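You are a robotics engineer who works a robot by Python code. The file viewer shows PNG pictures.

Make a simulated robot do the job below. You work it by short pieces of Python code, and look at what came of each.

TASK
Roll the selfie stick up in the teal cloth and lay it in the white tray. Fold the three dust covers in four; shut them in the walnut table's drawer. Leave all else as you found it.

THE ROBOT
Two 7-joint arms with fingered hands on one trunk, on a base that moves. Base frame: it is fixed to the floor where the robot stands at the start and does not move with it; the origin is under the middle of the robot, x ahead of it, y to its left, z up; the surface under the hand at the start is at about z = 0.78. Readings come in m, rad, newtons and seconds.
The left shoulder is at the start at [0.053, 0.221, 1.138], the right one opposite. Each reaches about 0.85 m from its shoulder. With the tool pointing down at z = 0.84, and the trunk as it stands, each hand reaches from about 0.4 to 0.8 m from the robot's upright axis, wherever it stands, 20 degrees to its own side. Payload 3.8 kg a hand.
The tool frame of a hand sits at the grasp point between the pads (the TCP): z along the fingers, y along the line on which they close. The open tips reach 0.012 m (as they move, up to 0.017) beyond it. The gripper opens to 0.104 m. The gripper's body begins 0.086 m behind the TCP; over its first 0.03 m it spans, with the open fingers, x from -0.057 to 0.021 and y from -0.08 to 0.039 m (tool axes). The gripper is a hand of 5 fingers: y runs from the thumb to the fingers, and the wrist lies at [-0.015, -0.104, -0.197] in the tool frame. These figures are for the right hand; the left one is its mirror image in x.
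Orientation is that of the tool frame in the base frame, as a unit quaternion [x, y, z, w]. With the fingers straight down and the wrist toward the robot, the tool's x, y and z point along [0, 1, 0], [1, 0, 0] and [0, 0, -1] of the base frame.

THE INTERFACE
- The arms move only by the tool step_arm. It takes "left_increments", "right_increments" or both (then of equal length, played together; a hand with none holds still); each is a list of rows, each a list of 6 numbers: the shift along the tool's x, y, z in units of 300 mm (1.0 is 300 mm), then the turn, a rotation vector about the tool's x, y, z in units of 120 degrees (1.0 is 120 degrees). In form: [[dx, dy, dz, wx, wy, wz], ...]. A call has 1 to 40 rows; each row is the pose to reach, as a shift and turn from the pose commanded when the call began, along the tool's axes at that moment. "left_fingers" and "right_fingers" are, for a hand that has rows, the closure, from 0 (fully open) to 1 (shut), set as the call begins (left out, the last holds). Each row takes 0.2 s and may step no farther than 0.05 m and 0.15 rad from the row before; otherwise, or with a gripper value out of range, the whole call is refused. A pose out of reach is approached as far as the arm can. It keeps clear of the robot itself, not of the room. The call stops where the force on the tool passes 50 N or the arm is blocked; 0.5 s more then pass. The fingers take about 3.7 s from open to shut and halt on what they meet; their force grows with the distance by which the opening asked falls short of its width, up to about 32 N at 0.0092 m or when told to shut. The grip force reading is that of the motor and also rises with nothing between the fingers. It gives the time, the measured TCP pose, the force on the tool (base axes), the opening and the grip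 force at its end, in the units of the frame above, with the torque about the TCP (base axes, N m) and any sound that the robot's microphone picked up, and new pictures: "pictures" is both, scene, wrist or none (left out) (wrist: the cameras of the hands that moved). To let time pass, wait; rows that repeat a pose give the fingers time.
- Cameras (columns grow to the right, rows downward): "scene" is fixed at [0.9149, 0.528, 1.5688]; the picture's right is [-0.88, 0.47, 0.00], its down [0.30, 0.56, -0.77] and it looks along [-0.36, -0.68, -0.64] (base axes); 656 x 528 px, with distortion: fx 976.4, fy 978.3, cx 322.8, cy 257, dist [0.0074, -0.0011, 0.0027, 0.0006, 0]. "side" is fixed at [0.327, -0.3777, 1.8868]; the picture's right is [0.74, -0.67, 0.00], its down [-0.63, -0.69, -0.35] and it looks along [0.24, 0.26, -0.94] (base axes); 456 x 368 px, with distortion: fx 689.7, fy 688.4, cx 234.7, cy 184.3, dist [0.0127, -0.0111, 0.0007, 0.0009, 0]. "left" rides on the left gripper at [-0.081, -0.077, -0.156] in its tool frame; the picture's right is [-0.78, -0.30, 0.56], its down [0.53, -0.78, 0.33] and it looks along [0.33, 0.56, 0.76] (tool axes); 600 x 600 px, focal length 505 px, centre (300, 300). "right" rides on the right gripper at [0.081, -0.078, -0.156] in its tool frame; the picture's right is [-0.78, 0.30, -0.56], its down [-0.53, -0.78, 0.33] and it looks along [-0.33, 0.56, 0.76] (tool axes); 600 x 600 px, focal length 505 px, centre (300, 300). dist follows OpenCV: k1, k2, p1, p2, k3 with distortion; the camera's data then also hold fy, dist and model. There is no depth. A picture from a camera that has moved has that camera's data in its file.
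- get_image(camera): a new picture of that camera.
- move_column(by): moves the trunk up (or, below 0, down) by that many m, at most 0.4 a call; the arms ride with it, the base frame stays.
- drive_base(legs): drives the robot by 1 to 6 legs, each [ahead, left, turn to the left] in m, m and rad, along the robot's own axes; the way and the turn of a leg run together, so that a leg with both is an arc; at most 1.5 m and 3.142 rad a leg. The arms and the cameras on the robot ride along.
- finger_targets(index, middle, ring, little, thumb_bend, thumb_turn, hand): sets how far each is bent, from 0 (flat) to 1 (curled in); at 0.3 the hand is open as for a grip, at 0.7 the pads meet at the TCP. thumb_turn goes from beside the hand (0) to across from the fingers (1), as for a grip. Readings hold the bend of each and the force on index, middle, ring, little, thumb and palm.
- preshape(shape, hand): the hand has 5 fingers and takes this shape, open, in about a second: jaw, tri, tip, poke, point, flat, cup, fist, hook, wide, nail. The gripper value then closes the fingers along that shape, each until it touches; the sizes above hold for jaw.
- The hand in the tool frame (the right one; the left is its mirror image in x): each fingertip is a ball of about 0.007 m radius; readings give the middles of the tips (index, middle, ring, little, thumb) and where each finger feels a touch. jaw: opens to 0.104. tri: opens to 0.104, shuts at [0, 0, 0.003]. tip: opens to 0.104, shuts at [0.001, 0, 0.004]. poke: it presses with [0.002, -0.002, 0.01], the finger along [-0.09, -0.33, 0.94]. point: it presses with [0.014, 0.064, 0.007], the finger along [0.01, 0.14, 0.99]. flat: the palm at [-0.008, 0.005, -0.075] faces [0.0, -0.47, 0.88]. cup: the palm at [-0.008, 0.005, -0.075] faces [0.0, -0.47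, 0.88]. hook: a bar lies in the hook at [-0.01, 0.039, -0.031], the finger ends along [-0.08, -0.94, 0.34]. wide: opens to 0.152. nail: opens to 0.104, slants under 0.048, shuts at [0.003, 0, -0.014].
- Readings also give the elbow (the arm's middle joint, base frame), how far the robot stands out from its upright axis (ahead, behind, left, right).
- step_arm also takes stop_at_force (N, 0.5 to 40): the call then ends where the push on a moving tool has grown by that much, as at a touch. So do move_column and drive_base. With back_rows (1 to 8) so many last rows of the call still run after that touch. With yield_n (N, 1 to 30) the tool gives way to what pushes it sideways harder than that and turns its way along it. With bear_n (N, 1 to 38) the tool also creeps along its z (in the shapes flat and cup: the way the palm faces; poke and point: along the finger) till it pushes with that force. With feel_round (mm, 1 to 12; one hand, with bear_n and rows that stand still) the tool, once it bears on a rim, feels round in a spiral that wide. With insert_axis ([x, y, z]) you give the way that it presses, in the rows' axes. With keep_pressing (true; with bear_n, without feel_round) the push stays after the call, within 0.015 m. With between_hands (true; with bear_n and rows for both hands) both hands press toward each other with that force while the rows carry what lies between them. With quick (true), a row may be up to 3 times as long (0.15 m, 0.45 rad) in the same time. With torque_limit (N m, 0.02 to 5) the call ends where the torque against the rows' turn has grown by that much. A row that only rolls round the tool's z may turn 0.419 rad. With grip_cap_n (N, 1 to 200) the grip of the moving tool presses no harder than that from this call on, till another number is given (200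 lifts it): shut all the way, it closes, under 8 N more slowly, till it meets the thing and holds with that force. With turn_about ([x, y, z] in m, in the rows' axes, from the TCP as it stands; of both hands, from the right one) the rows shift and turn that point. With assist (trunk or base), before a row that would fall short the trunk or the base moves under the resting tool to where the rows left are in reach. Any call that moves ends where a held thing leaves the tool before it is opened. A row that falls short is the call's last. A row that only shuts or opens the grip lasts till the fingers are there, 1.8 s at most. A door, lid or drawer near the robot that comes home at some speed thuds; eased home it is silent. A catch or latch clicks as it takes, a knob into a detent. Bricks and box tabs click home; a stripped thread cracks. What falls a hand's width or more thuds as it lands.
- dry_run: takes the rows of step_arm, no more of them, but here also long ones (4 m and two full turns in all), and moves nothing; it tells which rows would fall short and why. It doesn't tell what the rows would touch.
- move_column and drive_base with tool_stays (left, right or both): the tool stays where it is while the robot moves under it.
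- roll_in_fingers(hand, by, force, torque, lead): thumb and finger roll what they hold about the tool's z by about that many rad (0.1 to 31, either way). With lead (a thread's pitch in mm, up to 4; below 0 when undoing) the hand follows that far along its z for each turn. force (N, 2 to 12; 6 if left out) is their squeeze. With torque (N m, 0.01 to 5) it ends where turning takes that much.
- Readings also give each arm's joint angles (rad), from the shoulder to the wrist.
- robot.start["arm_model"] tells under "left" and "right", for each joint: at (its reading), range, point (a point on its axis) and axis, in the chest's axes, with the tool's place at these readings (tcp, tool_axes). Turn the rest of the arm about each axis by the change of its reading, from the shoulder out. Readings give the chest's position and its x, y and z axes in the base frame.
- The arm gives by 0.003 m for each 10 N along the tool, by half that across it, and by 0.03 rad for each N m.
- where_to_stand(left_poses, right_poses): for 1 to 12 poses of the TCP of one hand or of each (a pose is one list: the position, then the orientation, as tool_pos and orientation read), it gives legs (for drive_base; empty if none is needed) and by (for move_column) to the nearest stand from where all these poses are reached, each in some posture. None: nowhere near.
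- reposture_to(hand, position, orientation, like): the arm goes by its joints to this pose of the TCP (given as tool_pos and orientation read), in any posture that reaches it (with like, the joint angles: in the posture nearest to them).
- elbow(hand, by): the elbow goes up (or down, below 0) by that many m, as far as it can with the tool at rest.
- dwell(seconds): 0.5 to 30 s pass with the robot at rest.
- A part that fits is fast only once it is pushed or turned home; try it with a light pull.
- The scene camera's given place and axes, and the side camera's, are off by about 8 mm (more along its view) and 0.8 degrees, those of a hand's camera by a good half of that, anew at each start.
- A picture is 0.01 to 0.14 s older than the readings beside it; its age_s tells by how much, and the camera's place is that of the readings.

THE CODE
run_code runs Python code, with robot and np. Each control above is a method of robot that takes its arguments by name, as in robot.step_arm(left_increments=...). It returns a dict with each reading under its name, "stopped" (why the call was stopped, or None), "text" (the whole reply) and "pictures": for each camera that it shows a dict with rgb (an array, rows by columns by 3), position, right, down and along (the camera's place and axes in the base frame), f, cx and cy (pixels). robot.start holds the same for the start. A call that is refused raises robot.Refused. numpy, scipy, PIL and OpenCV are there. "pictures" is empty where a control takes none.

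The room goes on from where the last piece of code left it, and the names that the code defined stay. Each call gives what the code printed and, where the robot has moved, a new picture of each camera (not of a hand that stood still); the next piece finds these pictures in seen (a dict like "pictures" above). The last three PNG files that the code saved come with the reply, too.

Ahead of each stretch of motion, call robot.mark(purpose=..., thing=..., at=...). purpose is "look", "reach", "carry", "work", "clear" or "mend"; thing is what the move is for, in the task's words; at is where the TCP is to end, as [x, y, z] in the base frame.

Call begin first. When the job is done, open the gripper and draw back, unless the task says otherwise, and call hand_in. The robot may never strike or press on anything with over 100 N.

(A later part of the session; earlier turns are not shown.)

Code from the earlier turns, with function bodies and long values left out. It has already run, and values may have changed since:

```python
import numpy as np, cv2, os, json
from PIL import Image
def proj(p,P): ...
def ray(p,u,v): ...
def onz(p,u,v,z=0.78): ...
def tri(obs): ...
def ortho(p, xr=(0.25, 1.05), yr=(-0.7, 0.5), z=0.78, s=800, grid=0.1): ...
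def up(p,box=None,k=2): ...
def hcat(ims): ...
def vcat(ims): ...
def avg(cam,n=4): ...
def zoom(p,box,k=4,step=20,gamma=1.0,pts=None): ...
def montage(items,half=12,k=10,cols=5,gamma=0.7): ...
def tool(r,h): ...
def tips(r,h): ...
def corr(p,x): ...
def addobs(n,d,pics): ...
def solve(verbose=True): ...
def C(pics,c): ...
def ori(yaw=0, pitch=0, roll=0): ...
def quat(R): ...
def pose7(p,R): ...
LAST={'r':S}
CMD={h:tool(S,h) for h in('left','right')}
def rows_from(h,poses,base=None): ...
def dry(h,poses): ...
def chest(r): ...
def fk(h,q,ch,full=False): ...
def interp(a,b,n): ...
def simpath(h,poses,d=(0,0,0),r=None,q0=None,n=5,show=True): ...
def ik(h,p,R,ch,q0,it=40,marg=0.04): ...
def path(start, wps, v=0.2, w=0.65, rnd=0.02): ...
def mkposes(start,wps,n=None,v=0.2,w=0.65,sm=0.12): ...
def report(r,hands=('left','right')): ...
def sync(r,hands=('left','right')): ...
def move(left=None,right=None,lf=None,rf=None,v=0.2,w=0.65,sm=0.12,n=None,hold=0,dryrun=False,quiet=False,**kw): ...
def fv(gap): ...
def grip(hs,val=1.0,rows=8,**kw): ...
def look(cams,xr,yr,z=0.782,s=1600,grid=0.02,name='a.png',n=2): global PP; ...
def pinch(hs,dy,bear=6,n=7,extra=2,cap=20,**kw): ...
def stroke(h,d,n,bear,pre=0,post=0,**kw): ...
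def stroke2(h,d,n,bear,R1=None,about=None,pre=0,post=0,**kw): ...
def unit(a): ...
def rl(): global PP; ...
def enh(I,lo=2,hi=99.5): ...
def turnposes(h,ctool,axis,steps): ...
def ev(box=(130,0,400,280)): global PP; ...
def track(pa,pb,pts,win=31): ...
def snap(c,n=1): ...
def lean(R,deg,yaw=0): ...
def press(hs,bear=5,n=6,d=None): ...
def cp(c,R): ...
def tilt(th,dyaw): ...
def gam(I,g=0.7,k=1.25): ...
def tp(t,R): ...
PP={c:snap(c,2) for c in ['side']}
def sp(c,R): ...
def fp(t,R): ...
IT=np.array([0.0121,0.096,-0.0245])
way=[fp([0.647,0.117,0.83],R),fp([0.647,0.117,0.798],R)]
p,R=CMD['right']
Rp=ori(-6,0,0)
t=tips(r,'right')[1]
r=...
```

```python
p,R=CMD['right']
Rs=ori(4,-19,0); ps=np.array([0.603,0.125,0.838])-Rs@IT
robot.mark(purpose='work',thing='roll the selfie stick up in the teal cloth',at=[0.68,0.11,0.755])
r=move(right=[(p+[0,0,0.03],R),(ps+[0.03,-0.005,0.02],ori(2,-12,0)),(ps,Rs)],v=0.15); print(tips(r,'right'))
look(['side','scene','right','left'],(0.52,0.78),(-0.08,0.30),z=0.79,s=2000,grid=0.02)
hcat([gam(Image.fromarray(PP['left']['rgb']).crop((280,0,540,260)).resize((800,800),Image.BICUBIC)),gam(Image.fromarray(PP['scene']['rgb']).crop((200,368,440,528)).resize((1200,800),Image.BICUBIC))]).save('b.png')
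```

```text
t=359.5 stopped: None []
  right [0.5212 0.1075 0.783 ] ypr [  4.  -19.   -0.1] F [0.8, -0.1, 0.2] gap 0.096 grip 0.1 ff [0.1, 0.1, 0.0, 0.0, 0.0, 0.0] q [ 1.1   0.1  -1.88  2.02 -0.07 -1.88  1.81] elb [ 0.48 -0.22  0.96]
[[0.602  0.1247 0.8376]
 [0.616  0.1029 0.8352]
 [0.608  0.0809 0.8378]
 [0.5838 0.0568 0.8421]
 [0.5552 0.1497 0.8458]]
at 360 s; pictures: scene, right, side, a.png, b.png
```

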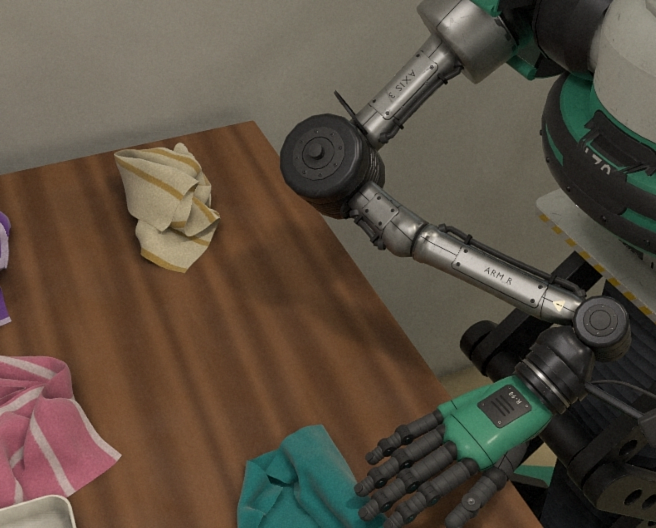

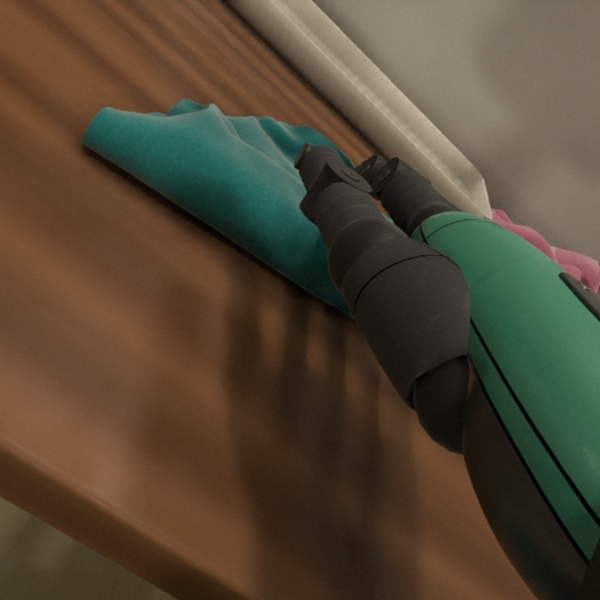

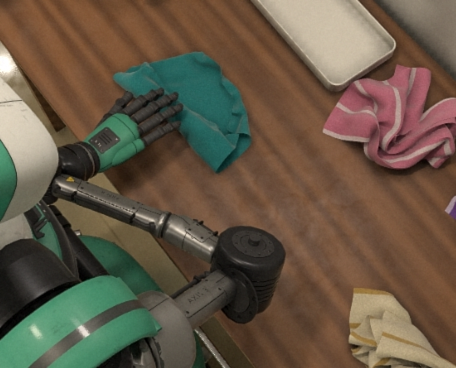

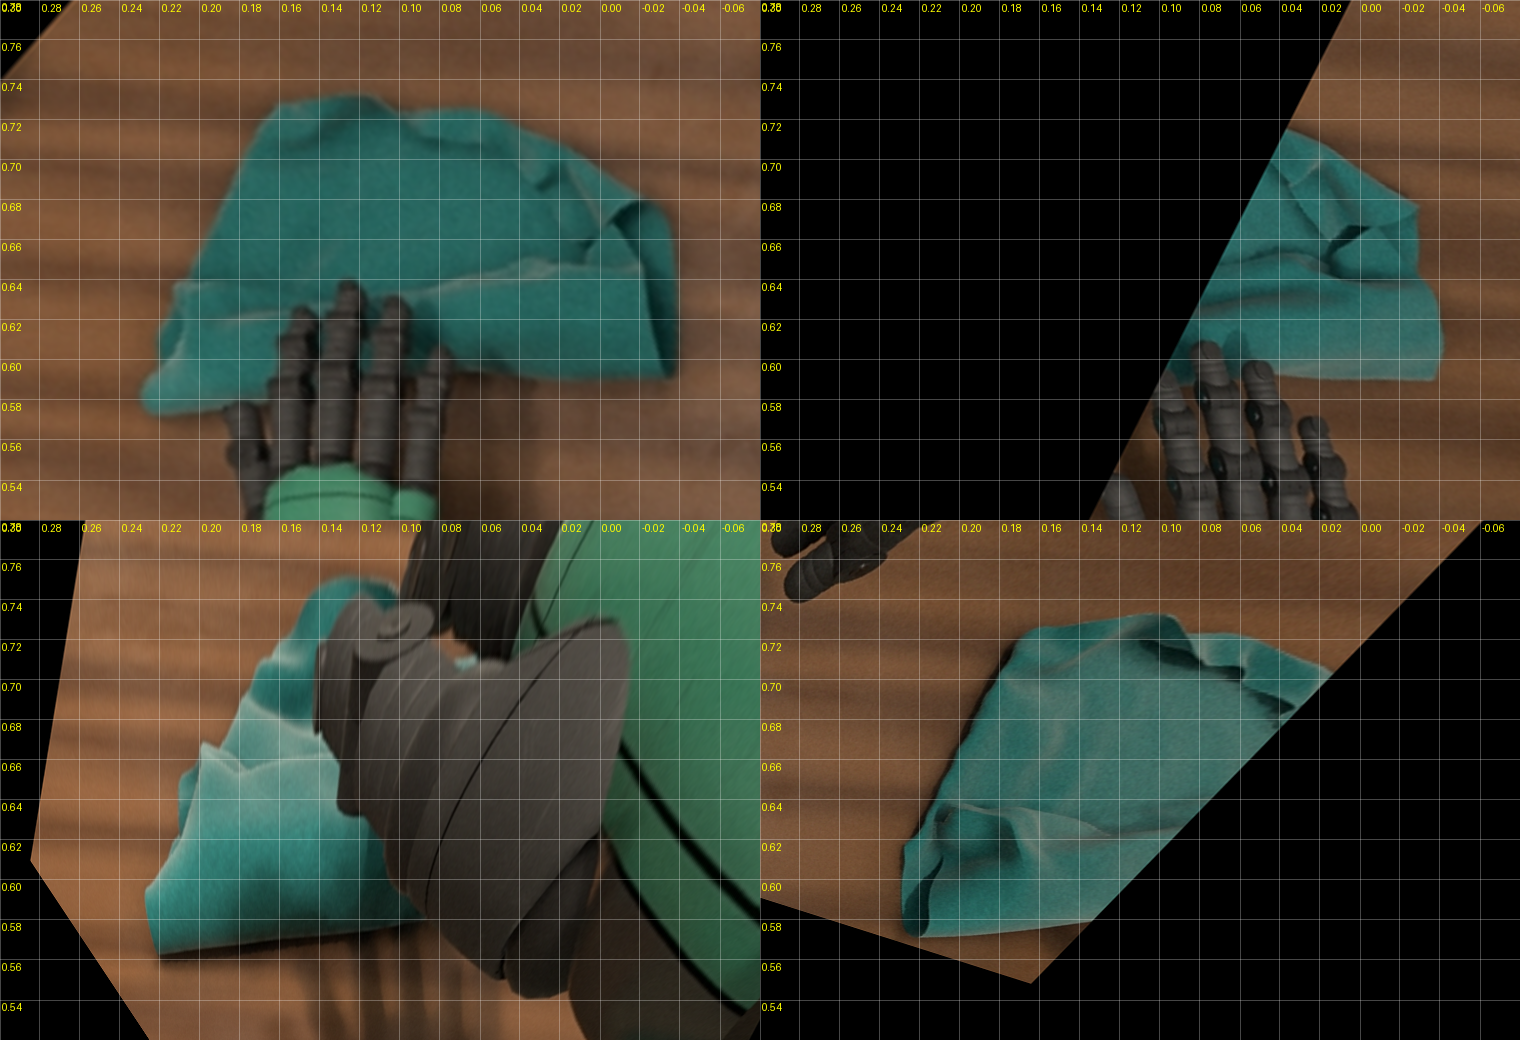

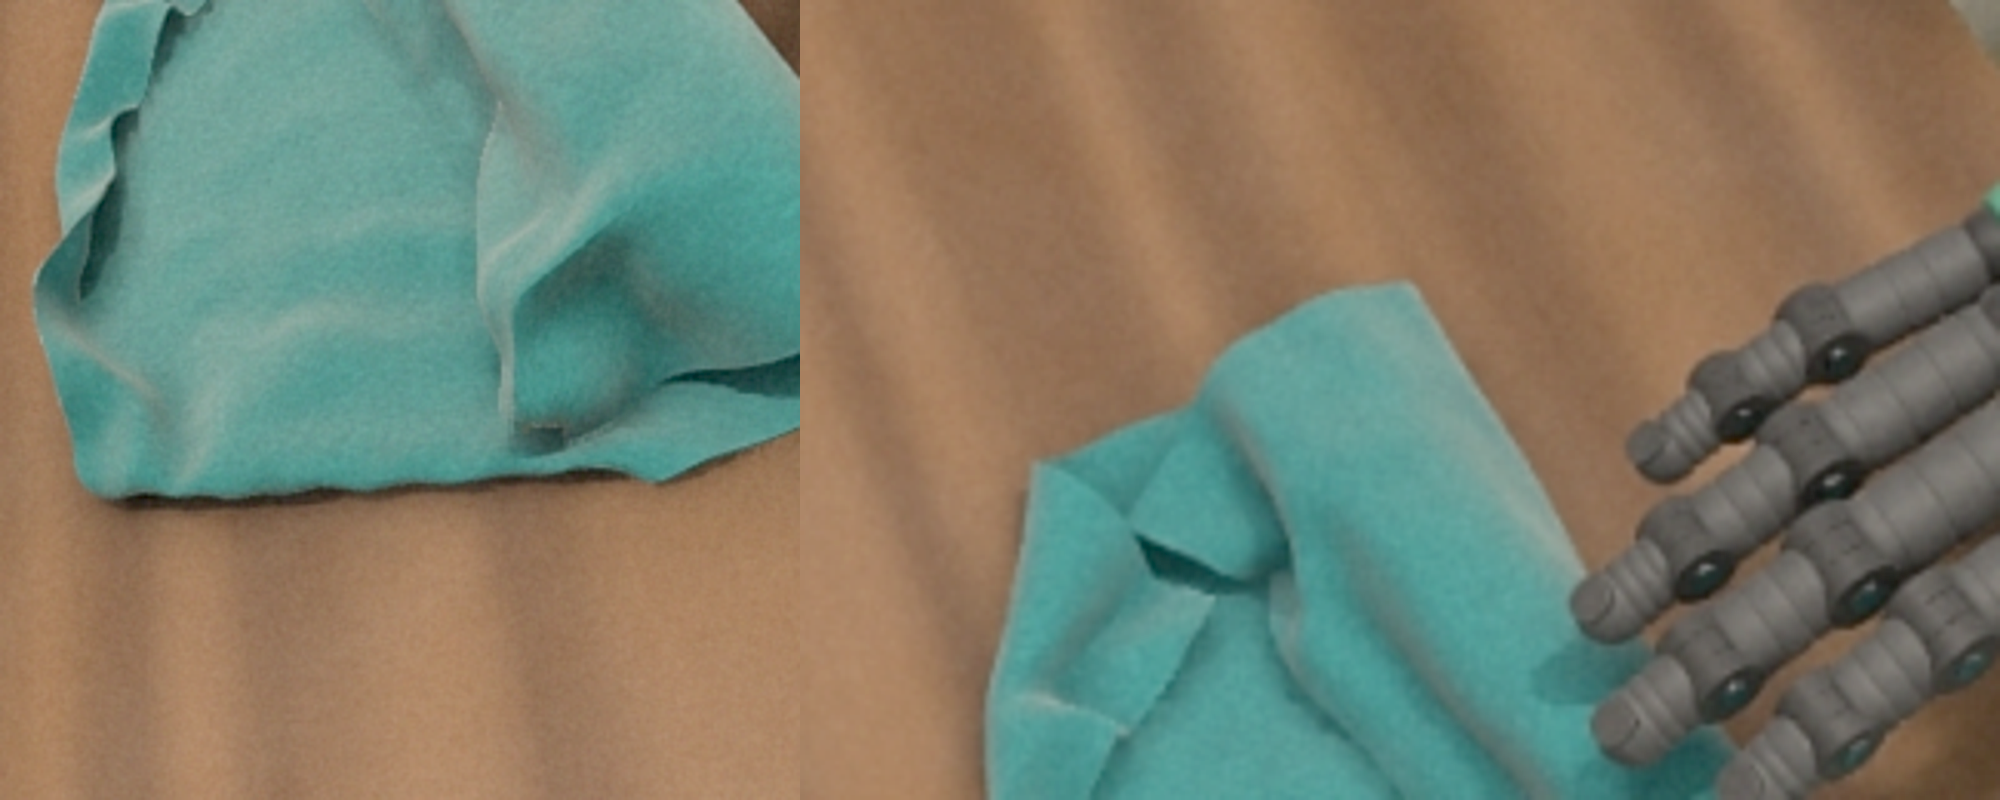

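```python
p,R=CMD['right']
r=move(right=[(p+[0,0,-0.012],R)],v=0.08,quiet=True)
r=move(right=[(p+[0,0,-0.034],R)],v=0.04,stop_at_force=3); sync(r,['right'])
print(tips(r,'right'),r['right_moment'])
if tips(r,'right')[0][2]>0.808:
    r=stroke2('right',np.r_[0.06*unit(2)[:2],0],8,4,pre=2,post=0)
look(['side','scene','right','left'],(0.52,0.78),(-0.08,0.30),z=0.79,s=2000,grid=0.02)
hcat([gam(Image.fromarray(PP['left']['rgb']).crop((280,0,540,260)).resize((800,800),Image.BICUBIC)),gam(Image.fromarray(PP['scene']['rgb']).crop((200,368,440,528)).resize((1200,800),Image.BICUBIC))]).save('b.png')
```

```text
t=361.9 stopped: stopped in row 4 (right hand): the force on the tool changed by as much as was asked; the commanded pose now lies on the row's line, as far along as the tool got []
  right [0.521  0.108  0.7603] ypr [  3.7 -19.4   0. ] F [0.8, 0.0, 1.3] gap 0.0 grip 0.0 ff [0.1, 0.0, 0.1, 0.0, 0.0, 0.0] q [ 1.08  0.09 -1.92  1.96 -0.1  -1.84  1.85] elb [ 0.48 -0.22  0.96]
[[0.603  0.1238 0.8161]
 [0.615  0.1024 0.8141]
 [0.6073 0.0809 0.8157]
 [0.583  0.0569 0.8197]
 [0.5548 0.1499 0.8235]] [0.02, -0.03, 0.05]
t=364.4 stopped: None []
  right [0.5795 0.1091 0.7567] ypr [  3.7 -20.   -0.2] F [-1.3, -0.4, 5.2] gap 0.096 grip 0.0 ff [0.0, 0.0, 0.0, 0.0, 0.1, 0.0] q [ 1.12  0.13 -1.85  1.86 -0.08 -1.69  1.79] elb [ 0.48 -0.23  0.96]
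None [-0.09, -0.48, -0.06] 
 [[0.6601 0.1269 0.8132]
 [0.6734 0.1037 0.8112]
 [0.6652 0.082  0.8143]
 [0.6415 0.0581 0.815 ]
 [0.6127 0.1512 0.8201]]
at 366 s; pictures: scene, right, side, a.png, b.png
```

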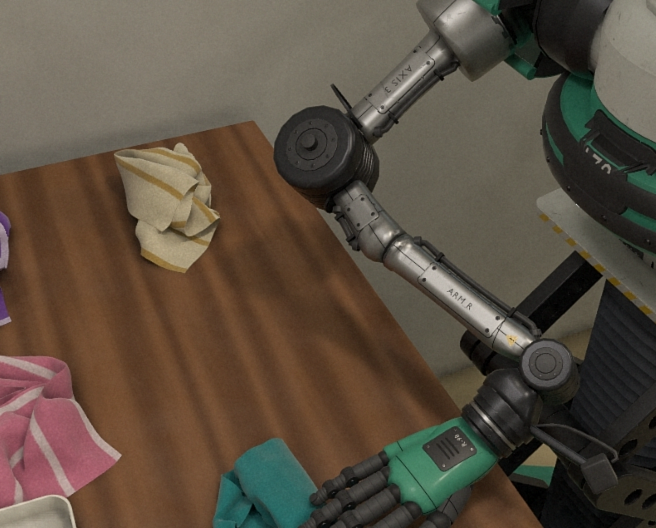

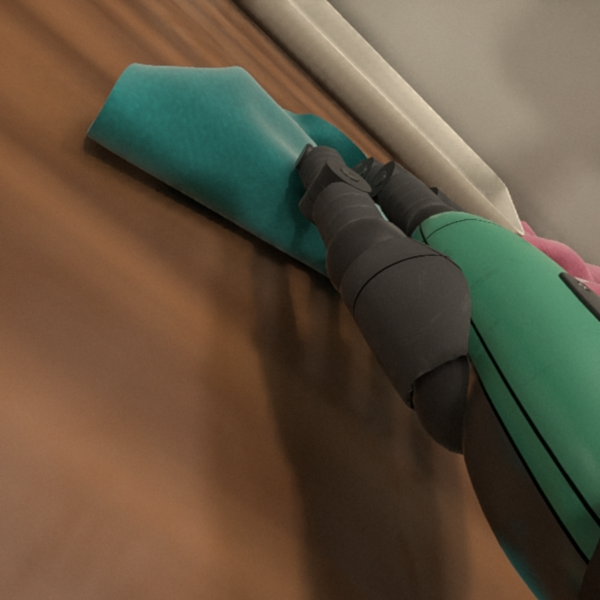

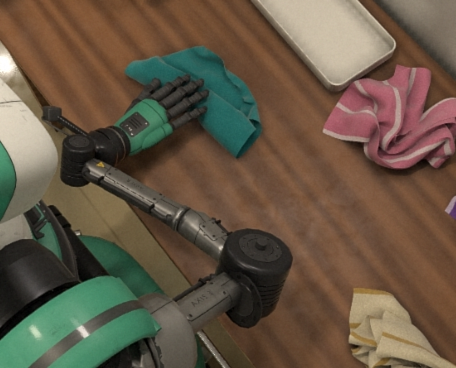

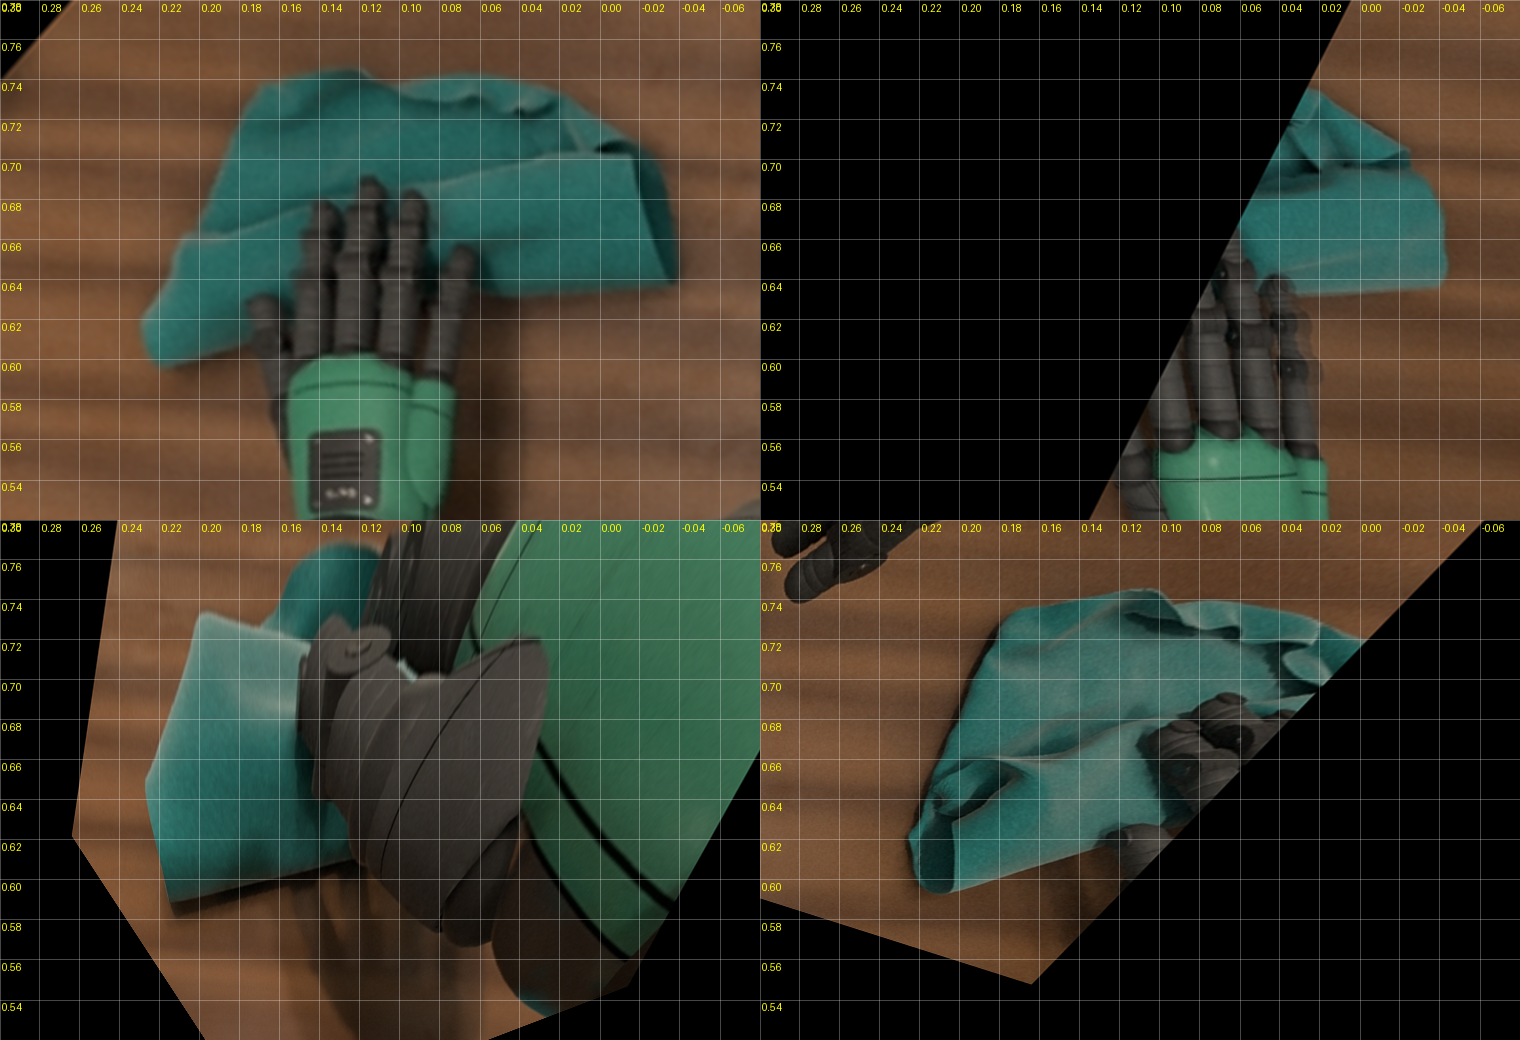

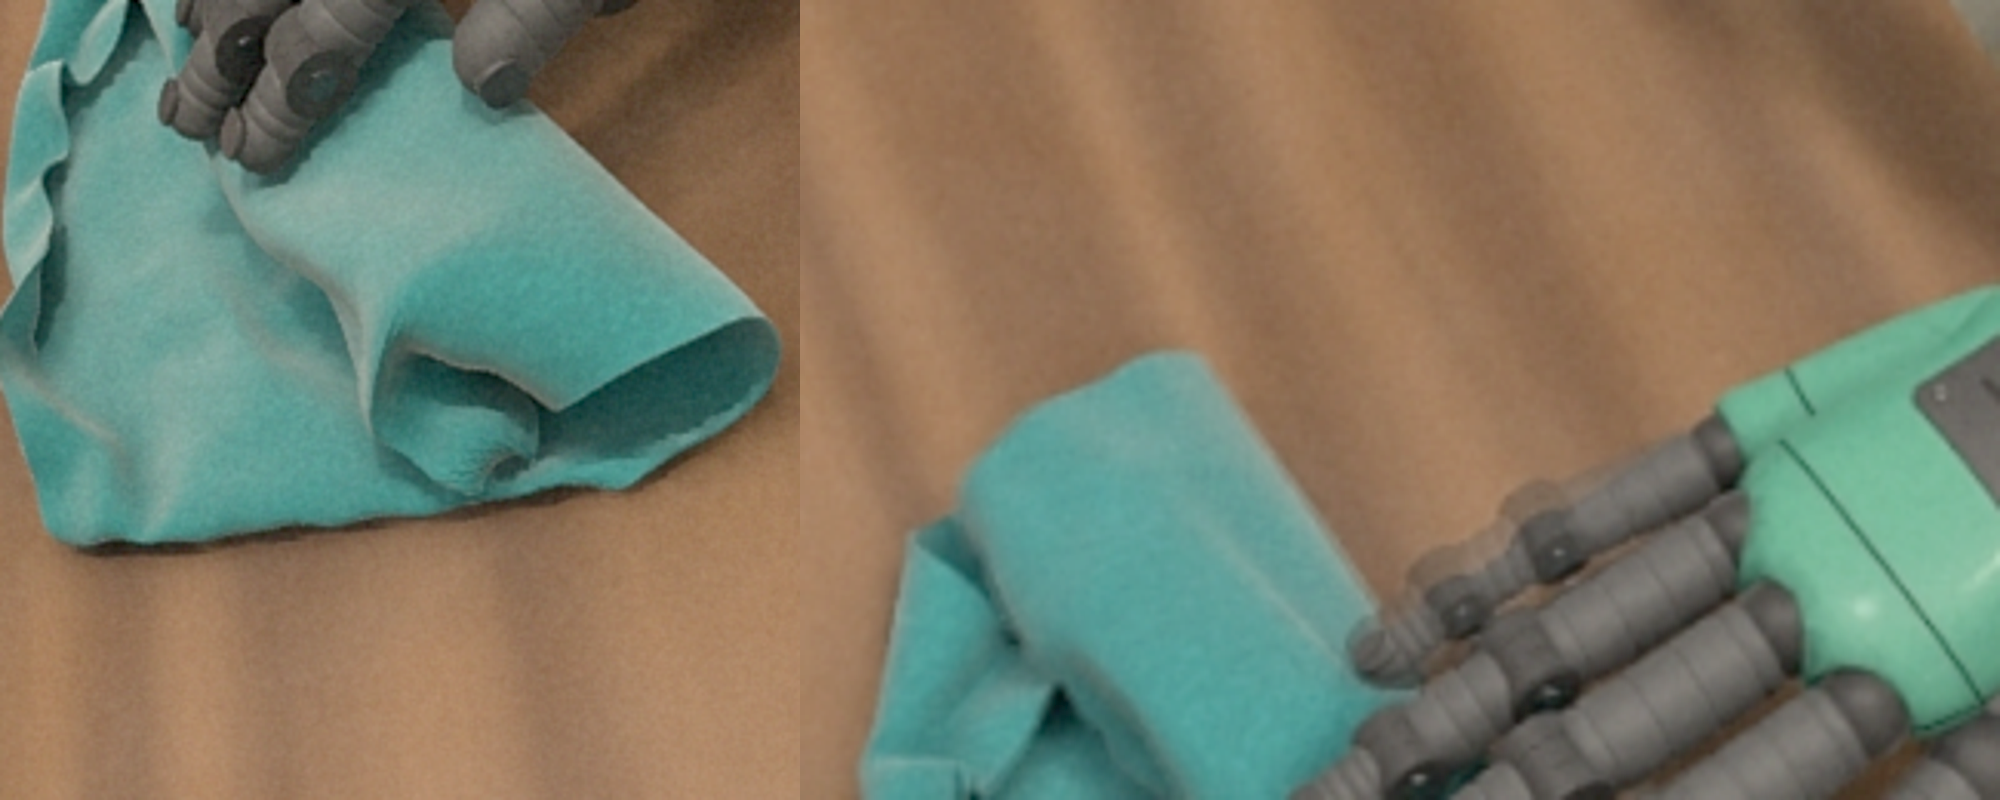

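```python
r=stroke2('right',np.r_[0.05*unit(2)[:2],0],7,4,pre=0,post=0)
p,R=CMD['right']
Rs=ori(3,-19,0); ps=np.array([0.675,0.125,0.838])-Rs@IT
r=move(right=[(p+[0,0,0.028],R),(ps,Rs)],v=0.15); print(tips(r,'right'))
look(['side','scene','right','left'],(0.56,0.82),(-0.08,0.30),z=0.79,s=2000,grid=0.02)
hcat([gam(Image.fromarray(PP['left']['rgb']).crop((240,0,500,260)).resize((800,800),Image.BICUBIC)),gam(Image.fromarray(PP['scene']['rgb']).crop((160,368,400,528)).resize((1200,800),Image.BICUBIC))]).save('b.png')
```

```text
t=368.2 stopped: None []
  right [0.6288 0.1115 0.7523] ypr [  3.8 -19.3   0.3] F [-0.5, -0.4, 4.2] gap 0.0 grip 0.1 ff [0.1, 0.0, 0.0, 0.1, 0.1, 0.0] q [ 1.14  0.15 -1.78  1.75 -0.04 -1.55  1.74] elb [ 0.49 -0.24  0.97]
None [0.22, -0.13, 0.07] 
 [[0.71   0.1293 0.808 ]
 [0.7234 0.1062 0.8057]
 [0.7156 0.0839 0.8074]
 [0.6908 0.0602 0.8115]
 [0.6633 0.1557 0.8174]]
t=369.8 stopped: None []
  right [0.5941 0.1086 0.7813] ypr [  3.  -18.8  -0.3] F [0.4, 0.1, 0.2] gap 0.0 grip 0.1 ff [0.0, 0.0, 0.0, 0.0, 0.1, 0.1] q [ 1.14  0.15 -1.77  1.89 -0.02 -1.7   1.73] elb [ 0.49 -0.24  0.97]
[[0.6761 0.1255 0.8362]
 [0.689  0.1021 0.8339]
 [0.6809 0.08   0.8359]
 [0.657  0.0569 0.8402]
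 [0.6303 0.1524 0.8441]]
at 370 s; pictures: scene, right, side, a.png, b.png
```

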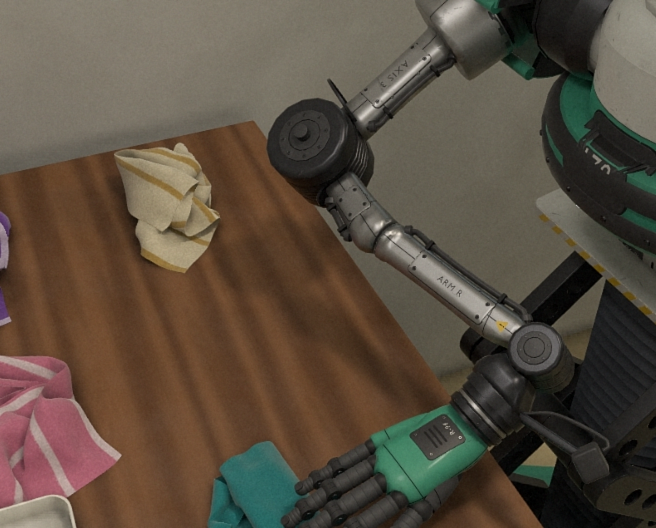

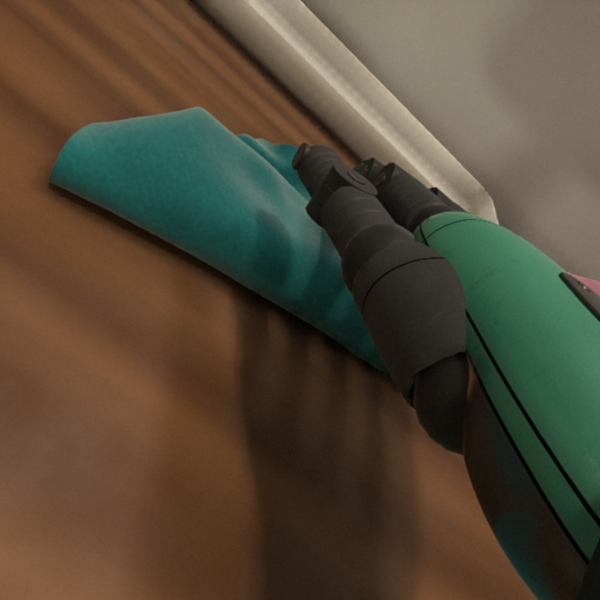

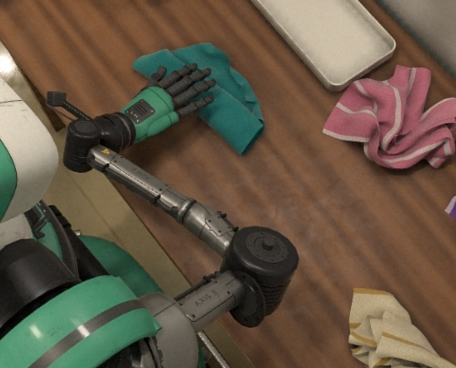

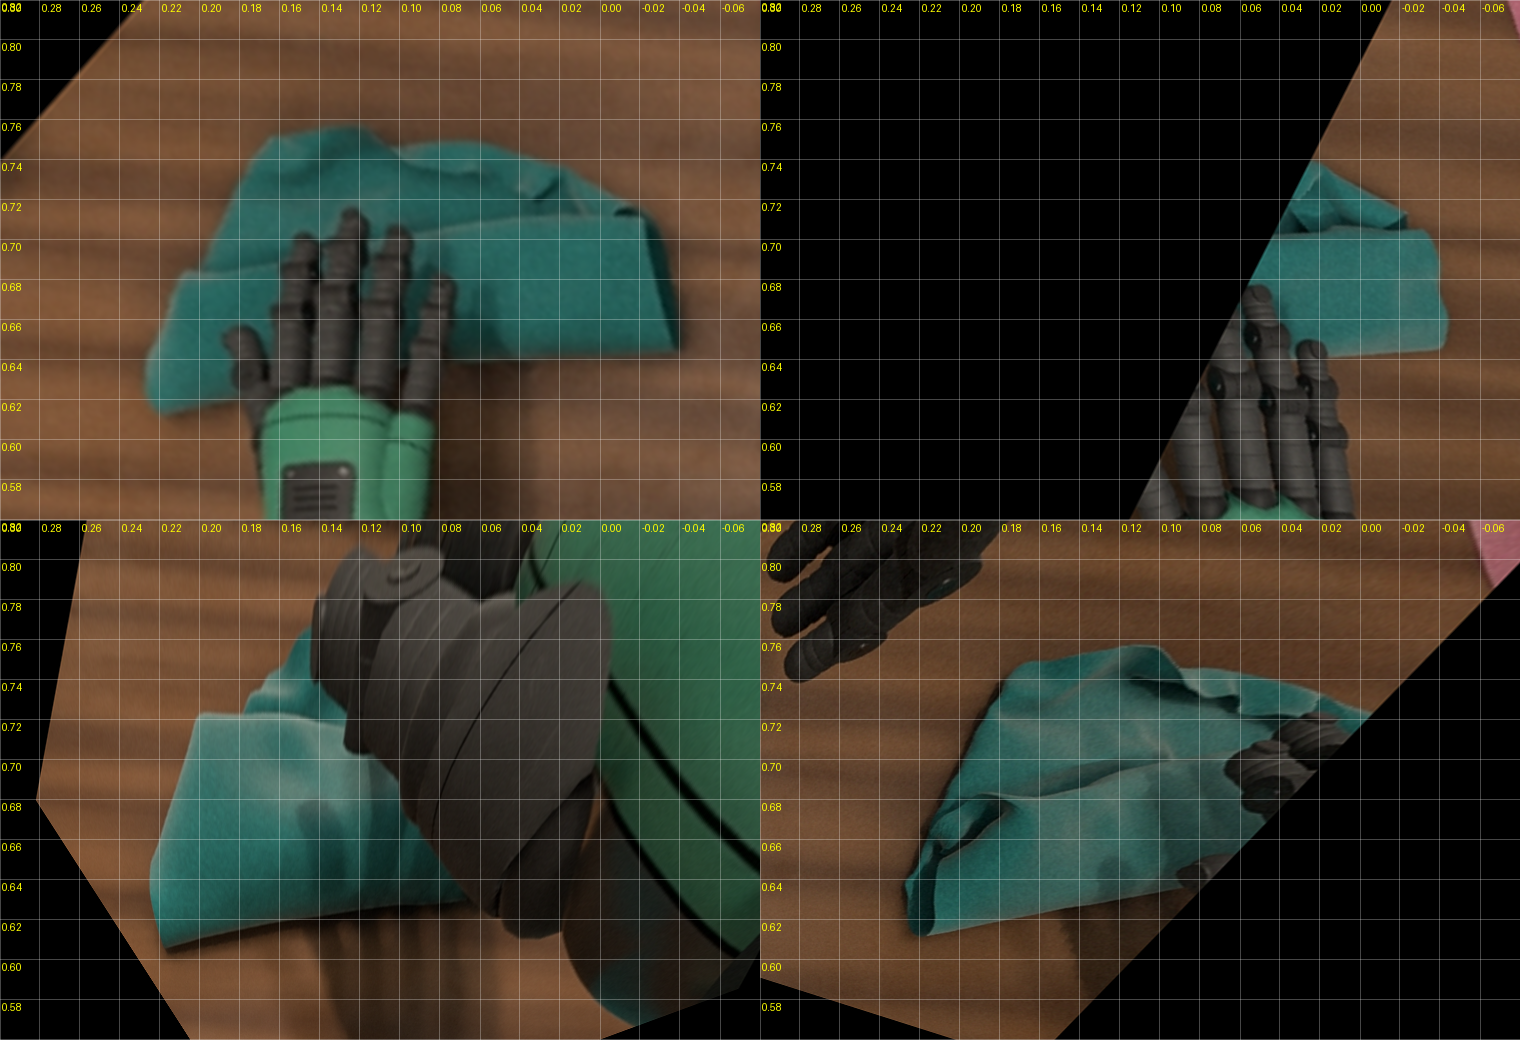

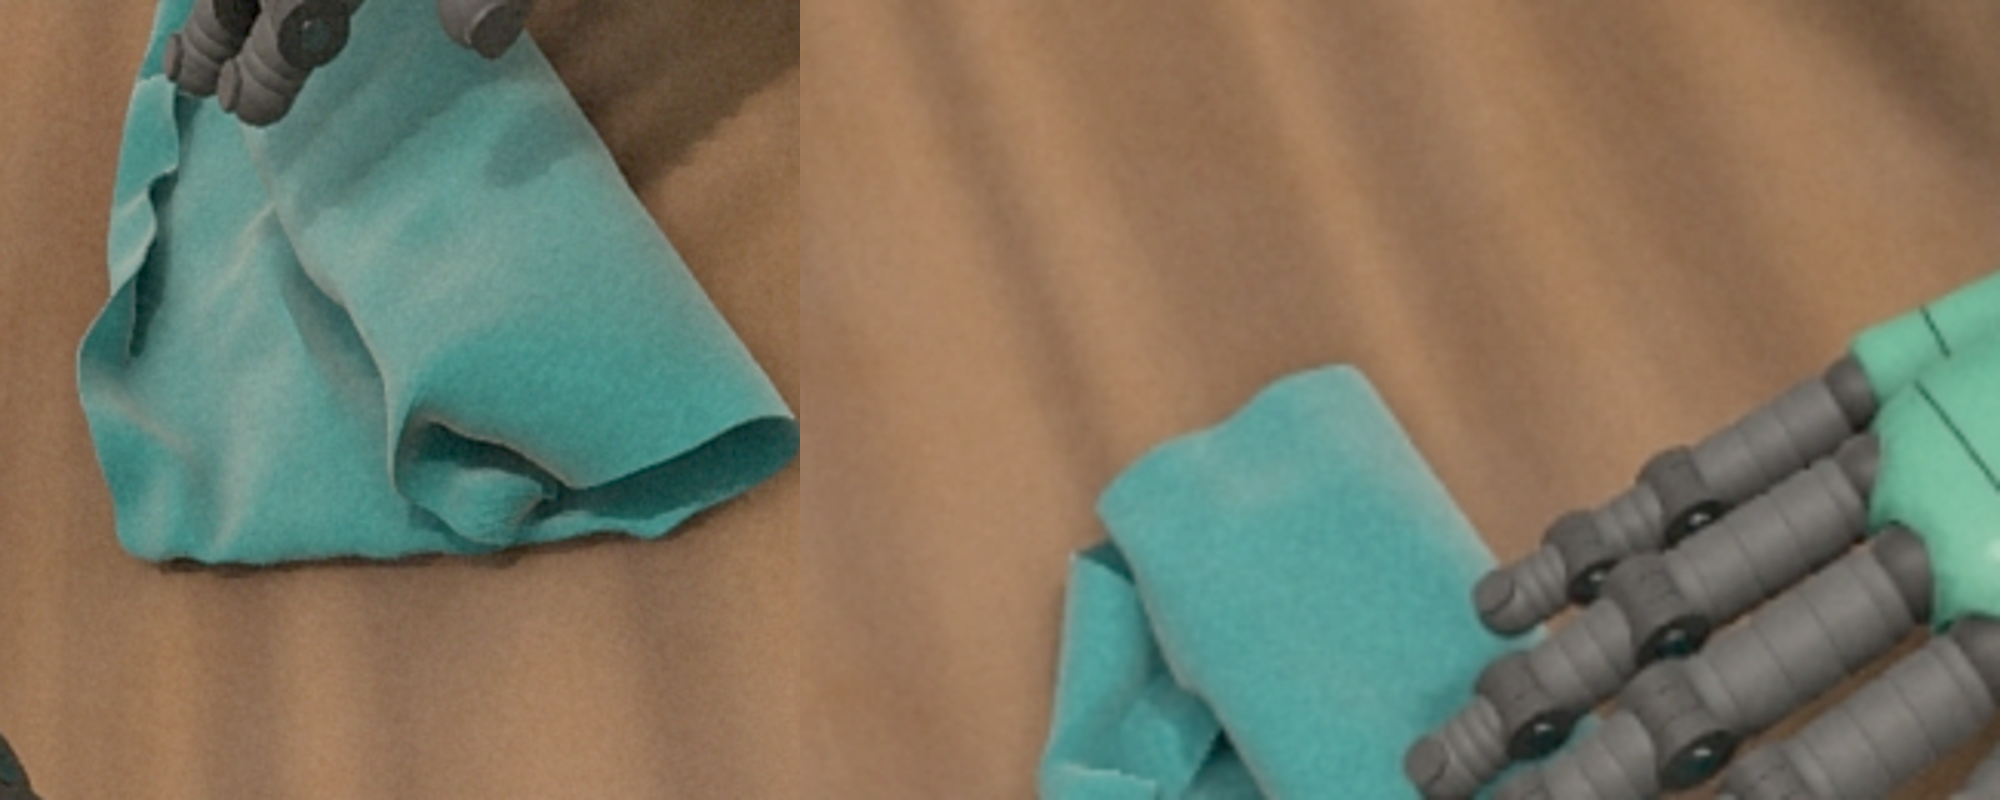

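```python
R=ori(6,0,0)
ft=np.array([-0.003,0.050,0.004])
robot.mark(purpose='work',thing='teal cloth: draw the first turn tight round the selfie stick',at=[0.59,0.105,0.80])
r=move(right=[(np.array([0.65,0.11,0.835]),ori(6,-4,0))],v=0.12,quiet=True)
r=robot.preshape(shape='jaw',hand='right'); LAST['r']=r; print(r['stopped'])
r=move(right=[fp([0.713,0.112,0.825],R),fp([0.713,0.112,0.7945],R)],rf=fv(0.086),v=0.06); print(tips(r,'right'))
r=move(right=[fp([0.675,0.108,0.7945],R),fp([0.645,0.105,0.798],R)],v=0.04,sm=0.05); print(tips(r,'right'))
look(['side','scene','right','left'],(0.54,0.80),(-0.08,0.30),z=0.795,s=2000,grid=0.02)
hcat([gam(Image.fromarray(PP['left']['rgb']).crop((260,0,520,260)).resize((800,800),Image.BICUBIC)),gam(Image.fromarray(PP['scene']['rgb']).crop((180,368,420,528)).resize((1200,800),Image.BICUBIC))]).save('b.png')
```

```text
None
t=373.9 stopped: None []
  right [0.6645 0.1101 0.7961] ypr [ 5.8  0.3 -0.2] F [0.5, 0.0, 0.0] gap 0.0882 grip 0.0 ff [0.0, 0.1, 0.0, 0.0, 0.0, 0.0] q [ 1.22  0.16 -1.51  1.66  0.44 -1.48  1.4 ] elb [ 0.51 -0.24  1.  ]
[[0.7132 0.1209 0.7921]
 [0.7157 0.1049 0.7919]
 [0.7185 0.0878 0.7959]
 [0.7191 0.0717 0.8106]
 [0.6124 0.1059 0.7936]]
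t=376.3 stopped: None []
  right [0.5964 0.1025 0.8002] ypr [ 5.7  0.3 -0.1] F [0.7, 0.1, -0.3] gap 0.0876 grip 0.1 ff [0.0, 0.1, 0.0, 0.0, 0.1, 0.1] q [ 1.18  0.2  -1.55  1.89  0.4  -1.63  1.52] elb [ 0.5  -0.25  0.99]
[[0.6452 0.1132 0.7961]
 [0.6476 0.0971 0.7959]
 [0.6503 0.08   0.7999]
 [0.6509 0.0639 0.8145]
 [0.5443 0.0984 0.7978]]
at 376 s; pictures: scene, right, side, a.png, b.png
```

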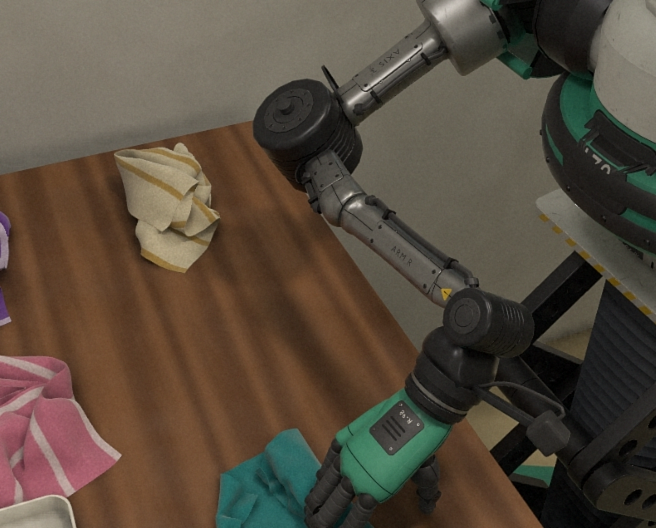

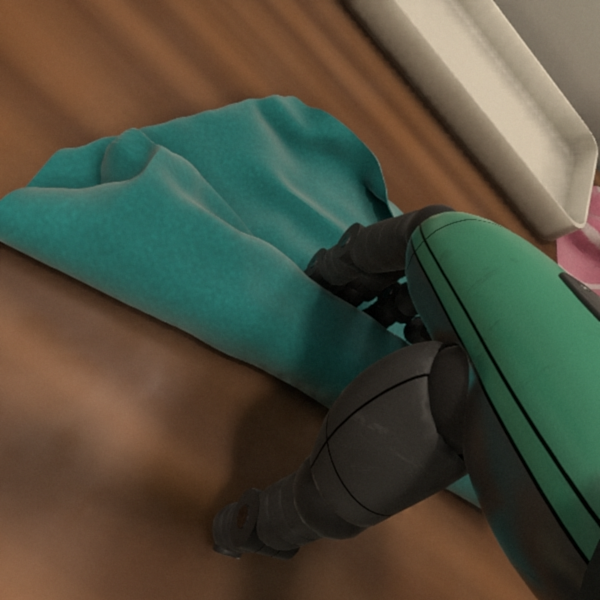

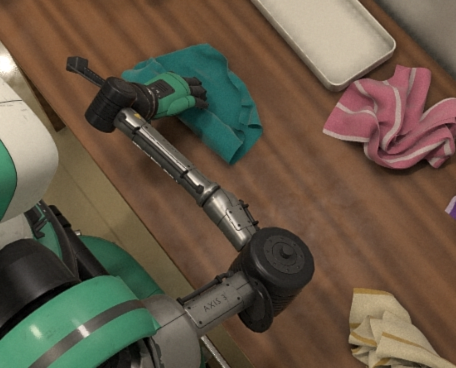

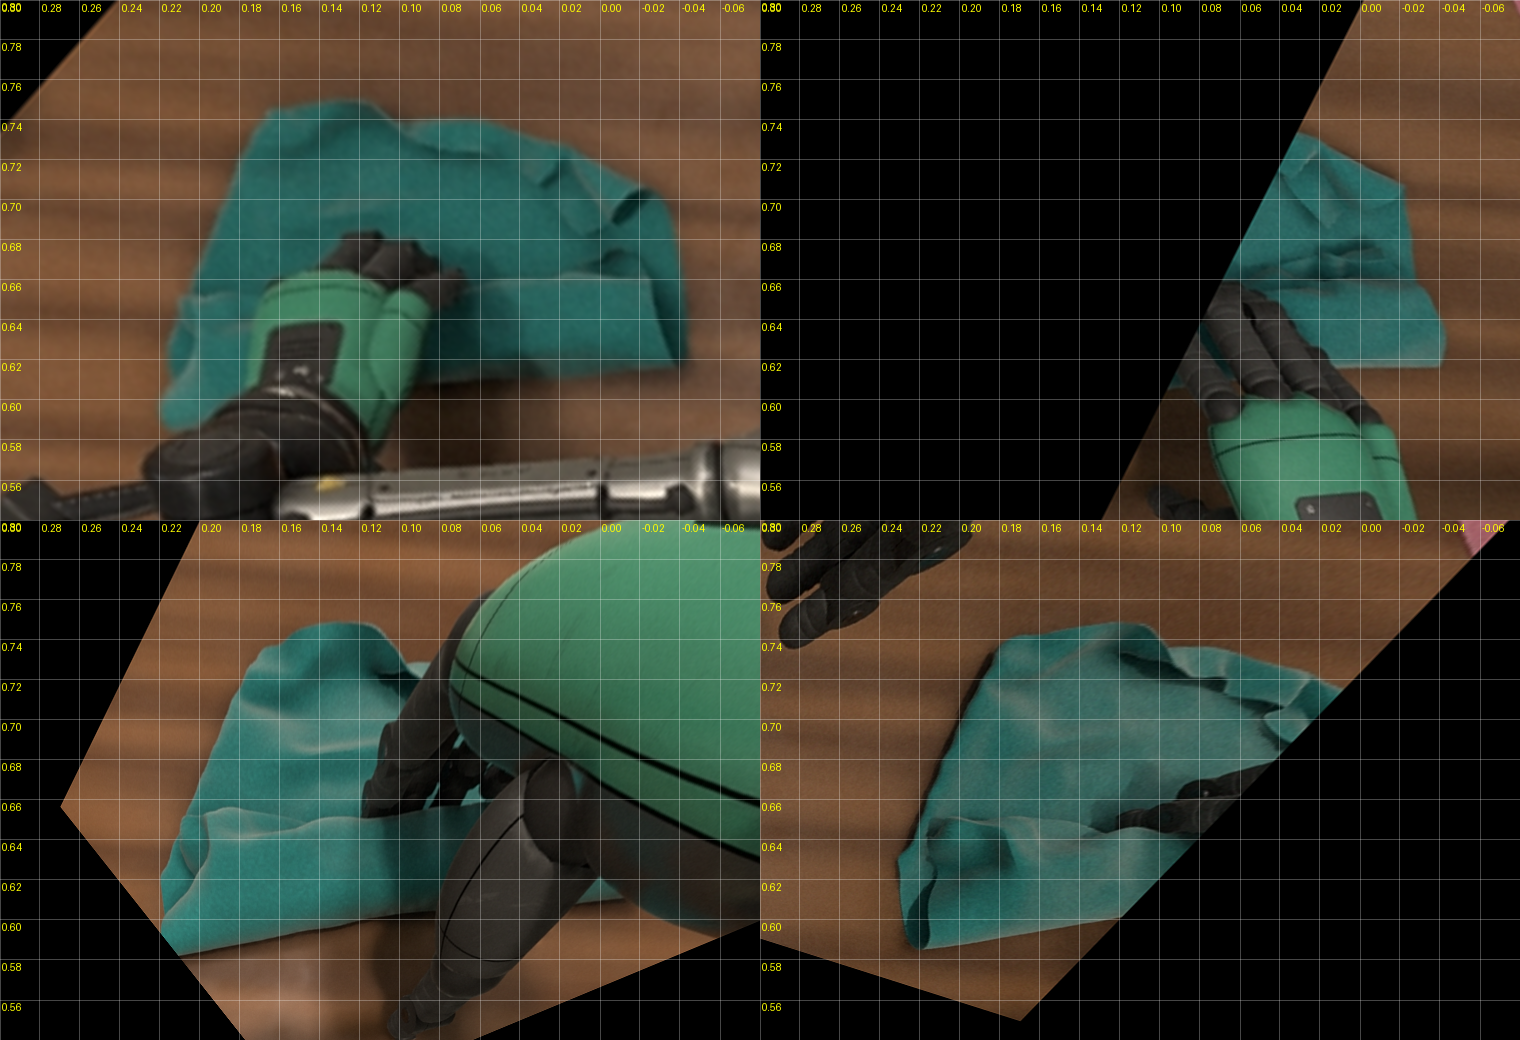

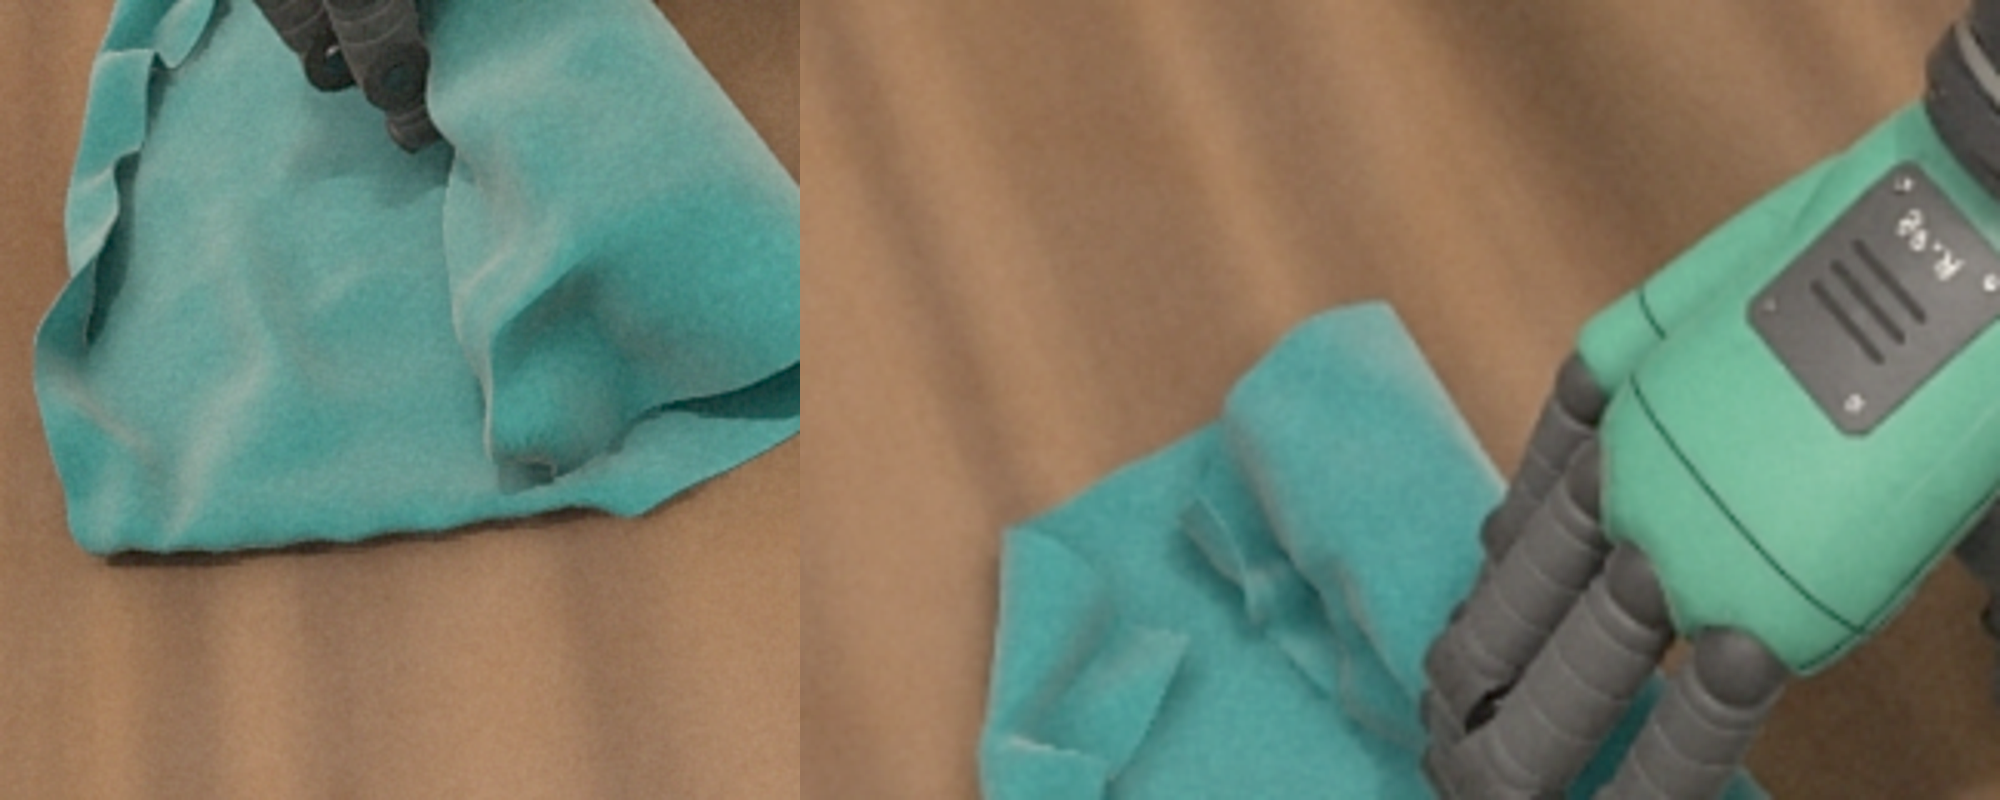

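```python
RL=ori(-85,6,0); lt=np.array([0.011,0.033,0.004])     # left middle tip
def lp(t,R): return (np.array(t,float)-R@lt,R)
R=ori(6,3,0)
wl=[lp([0.622,0.20,0.86],RL),lp([0.620,0.162,0.835],RL),lp([0.620,0.162,0.822],RL)]
wr=[fp([0.660,0.095,0.808],R),fp([0.663,0.066,0.806],R),fp([0.663,0.066,0.796],R)]
print(dry('left',wl).split('fingertips')[0])
robot.mark(purpose='work',thing='roll the selfie stick up in the teal cloth',at=[0.655,0.195,0.815])
r=move(right=wr,v=0.07,quiet=True)
r=move(right=[fp([0.663,0.066,0.786],R)],v=0.03,stop_at_force=2.5); sync(r,['right']); print(tips(r,'right'))
r=move(left=wl,v=0.15); print(tips(r,'left'))
look(['side','scene','right','left'],(0.54,0.80),(-0.08,0.30),z=0.795,s=2000,grid=0.02)
```

```text
every row is in reach
left 
t=379.1 stopped: stopped in row 4 (right hand): the force on the tool changed by as much as was asked; the commanded pose now lies on the row's line, as far along as the tool got []
  right [0.6149 0.0637 0.7963] ypr [ 5.8  3.1 -0. ] F [0.5, -0.2, 0.8] gap 0.0876 grip 0.1 ff [0.1, 0.0, 0.1, 0.0, 0.0, 0.0] q [ 1.17  0.33 -1.5   1.93  0.45 -1.57  1.43] elb [ 0.49 -0.29  0.99]
[[0.6634 0.0745 0.7898]
 [0.6658 0.0585 0.7896]
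 [0.6688 0.0414 0.7934]
 [0.6701 0.0253 0.8081]
 [0.5628 0.0595 0.7964]]
t=381.3 stopped: None []
  left [0.6048 0.1932 0.8292] ypr [-85.    5.7  -0.2] F [0.3, -0.3, 0.4] gap 0.0505 grip 0.0 ff [0.0, 0.1, 0.1, 0.0, 0.0, 0.2] q [ 0.67  1.09 -0.67  2.02  1.55 -1.28 -0.82] elb [0.35 0.47 1.02]
[[0.6018 0.161  0.8215]
 [0.6181 0.1634 0.8222]
 [0.6354 0.1639 0.8245]
 [0.6508 0.1614 0.838 ]
 [0.6024 0.2267 0.8293]]
at 381 s; pictures: scene, right, left, side, a.png
```

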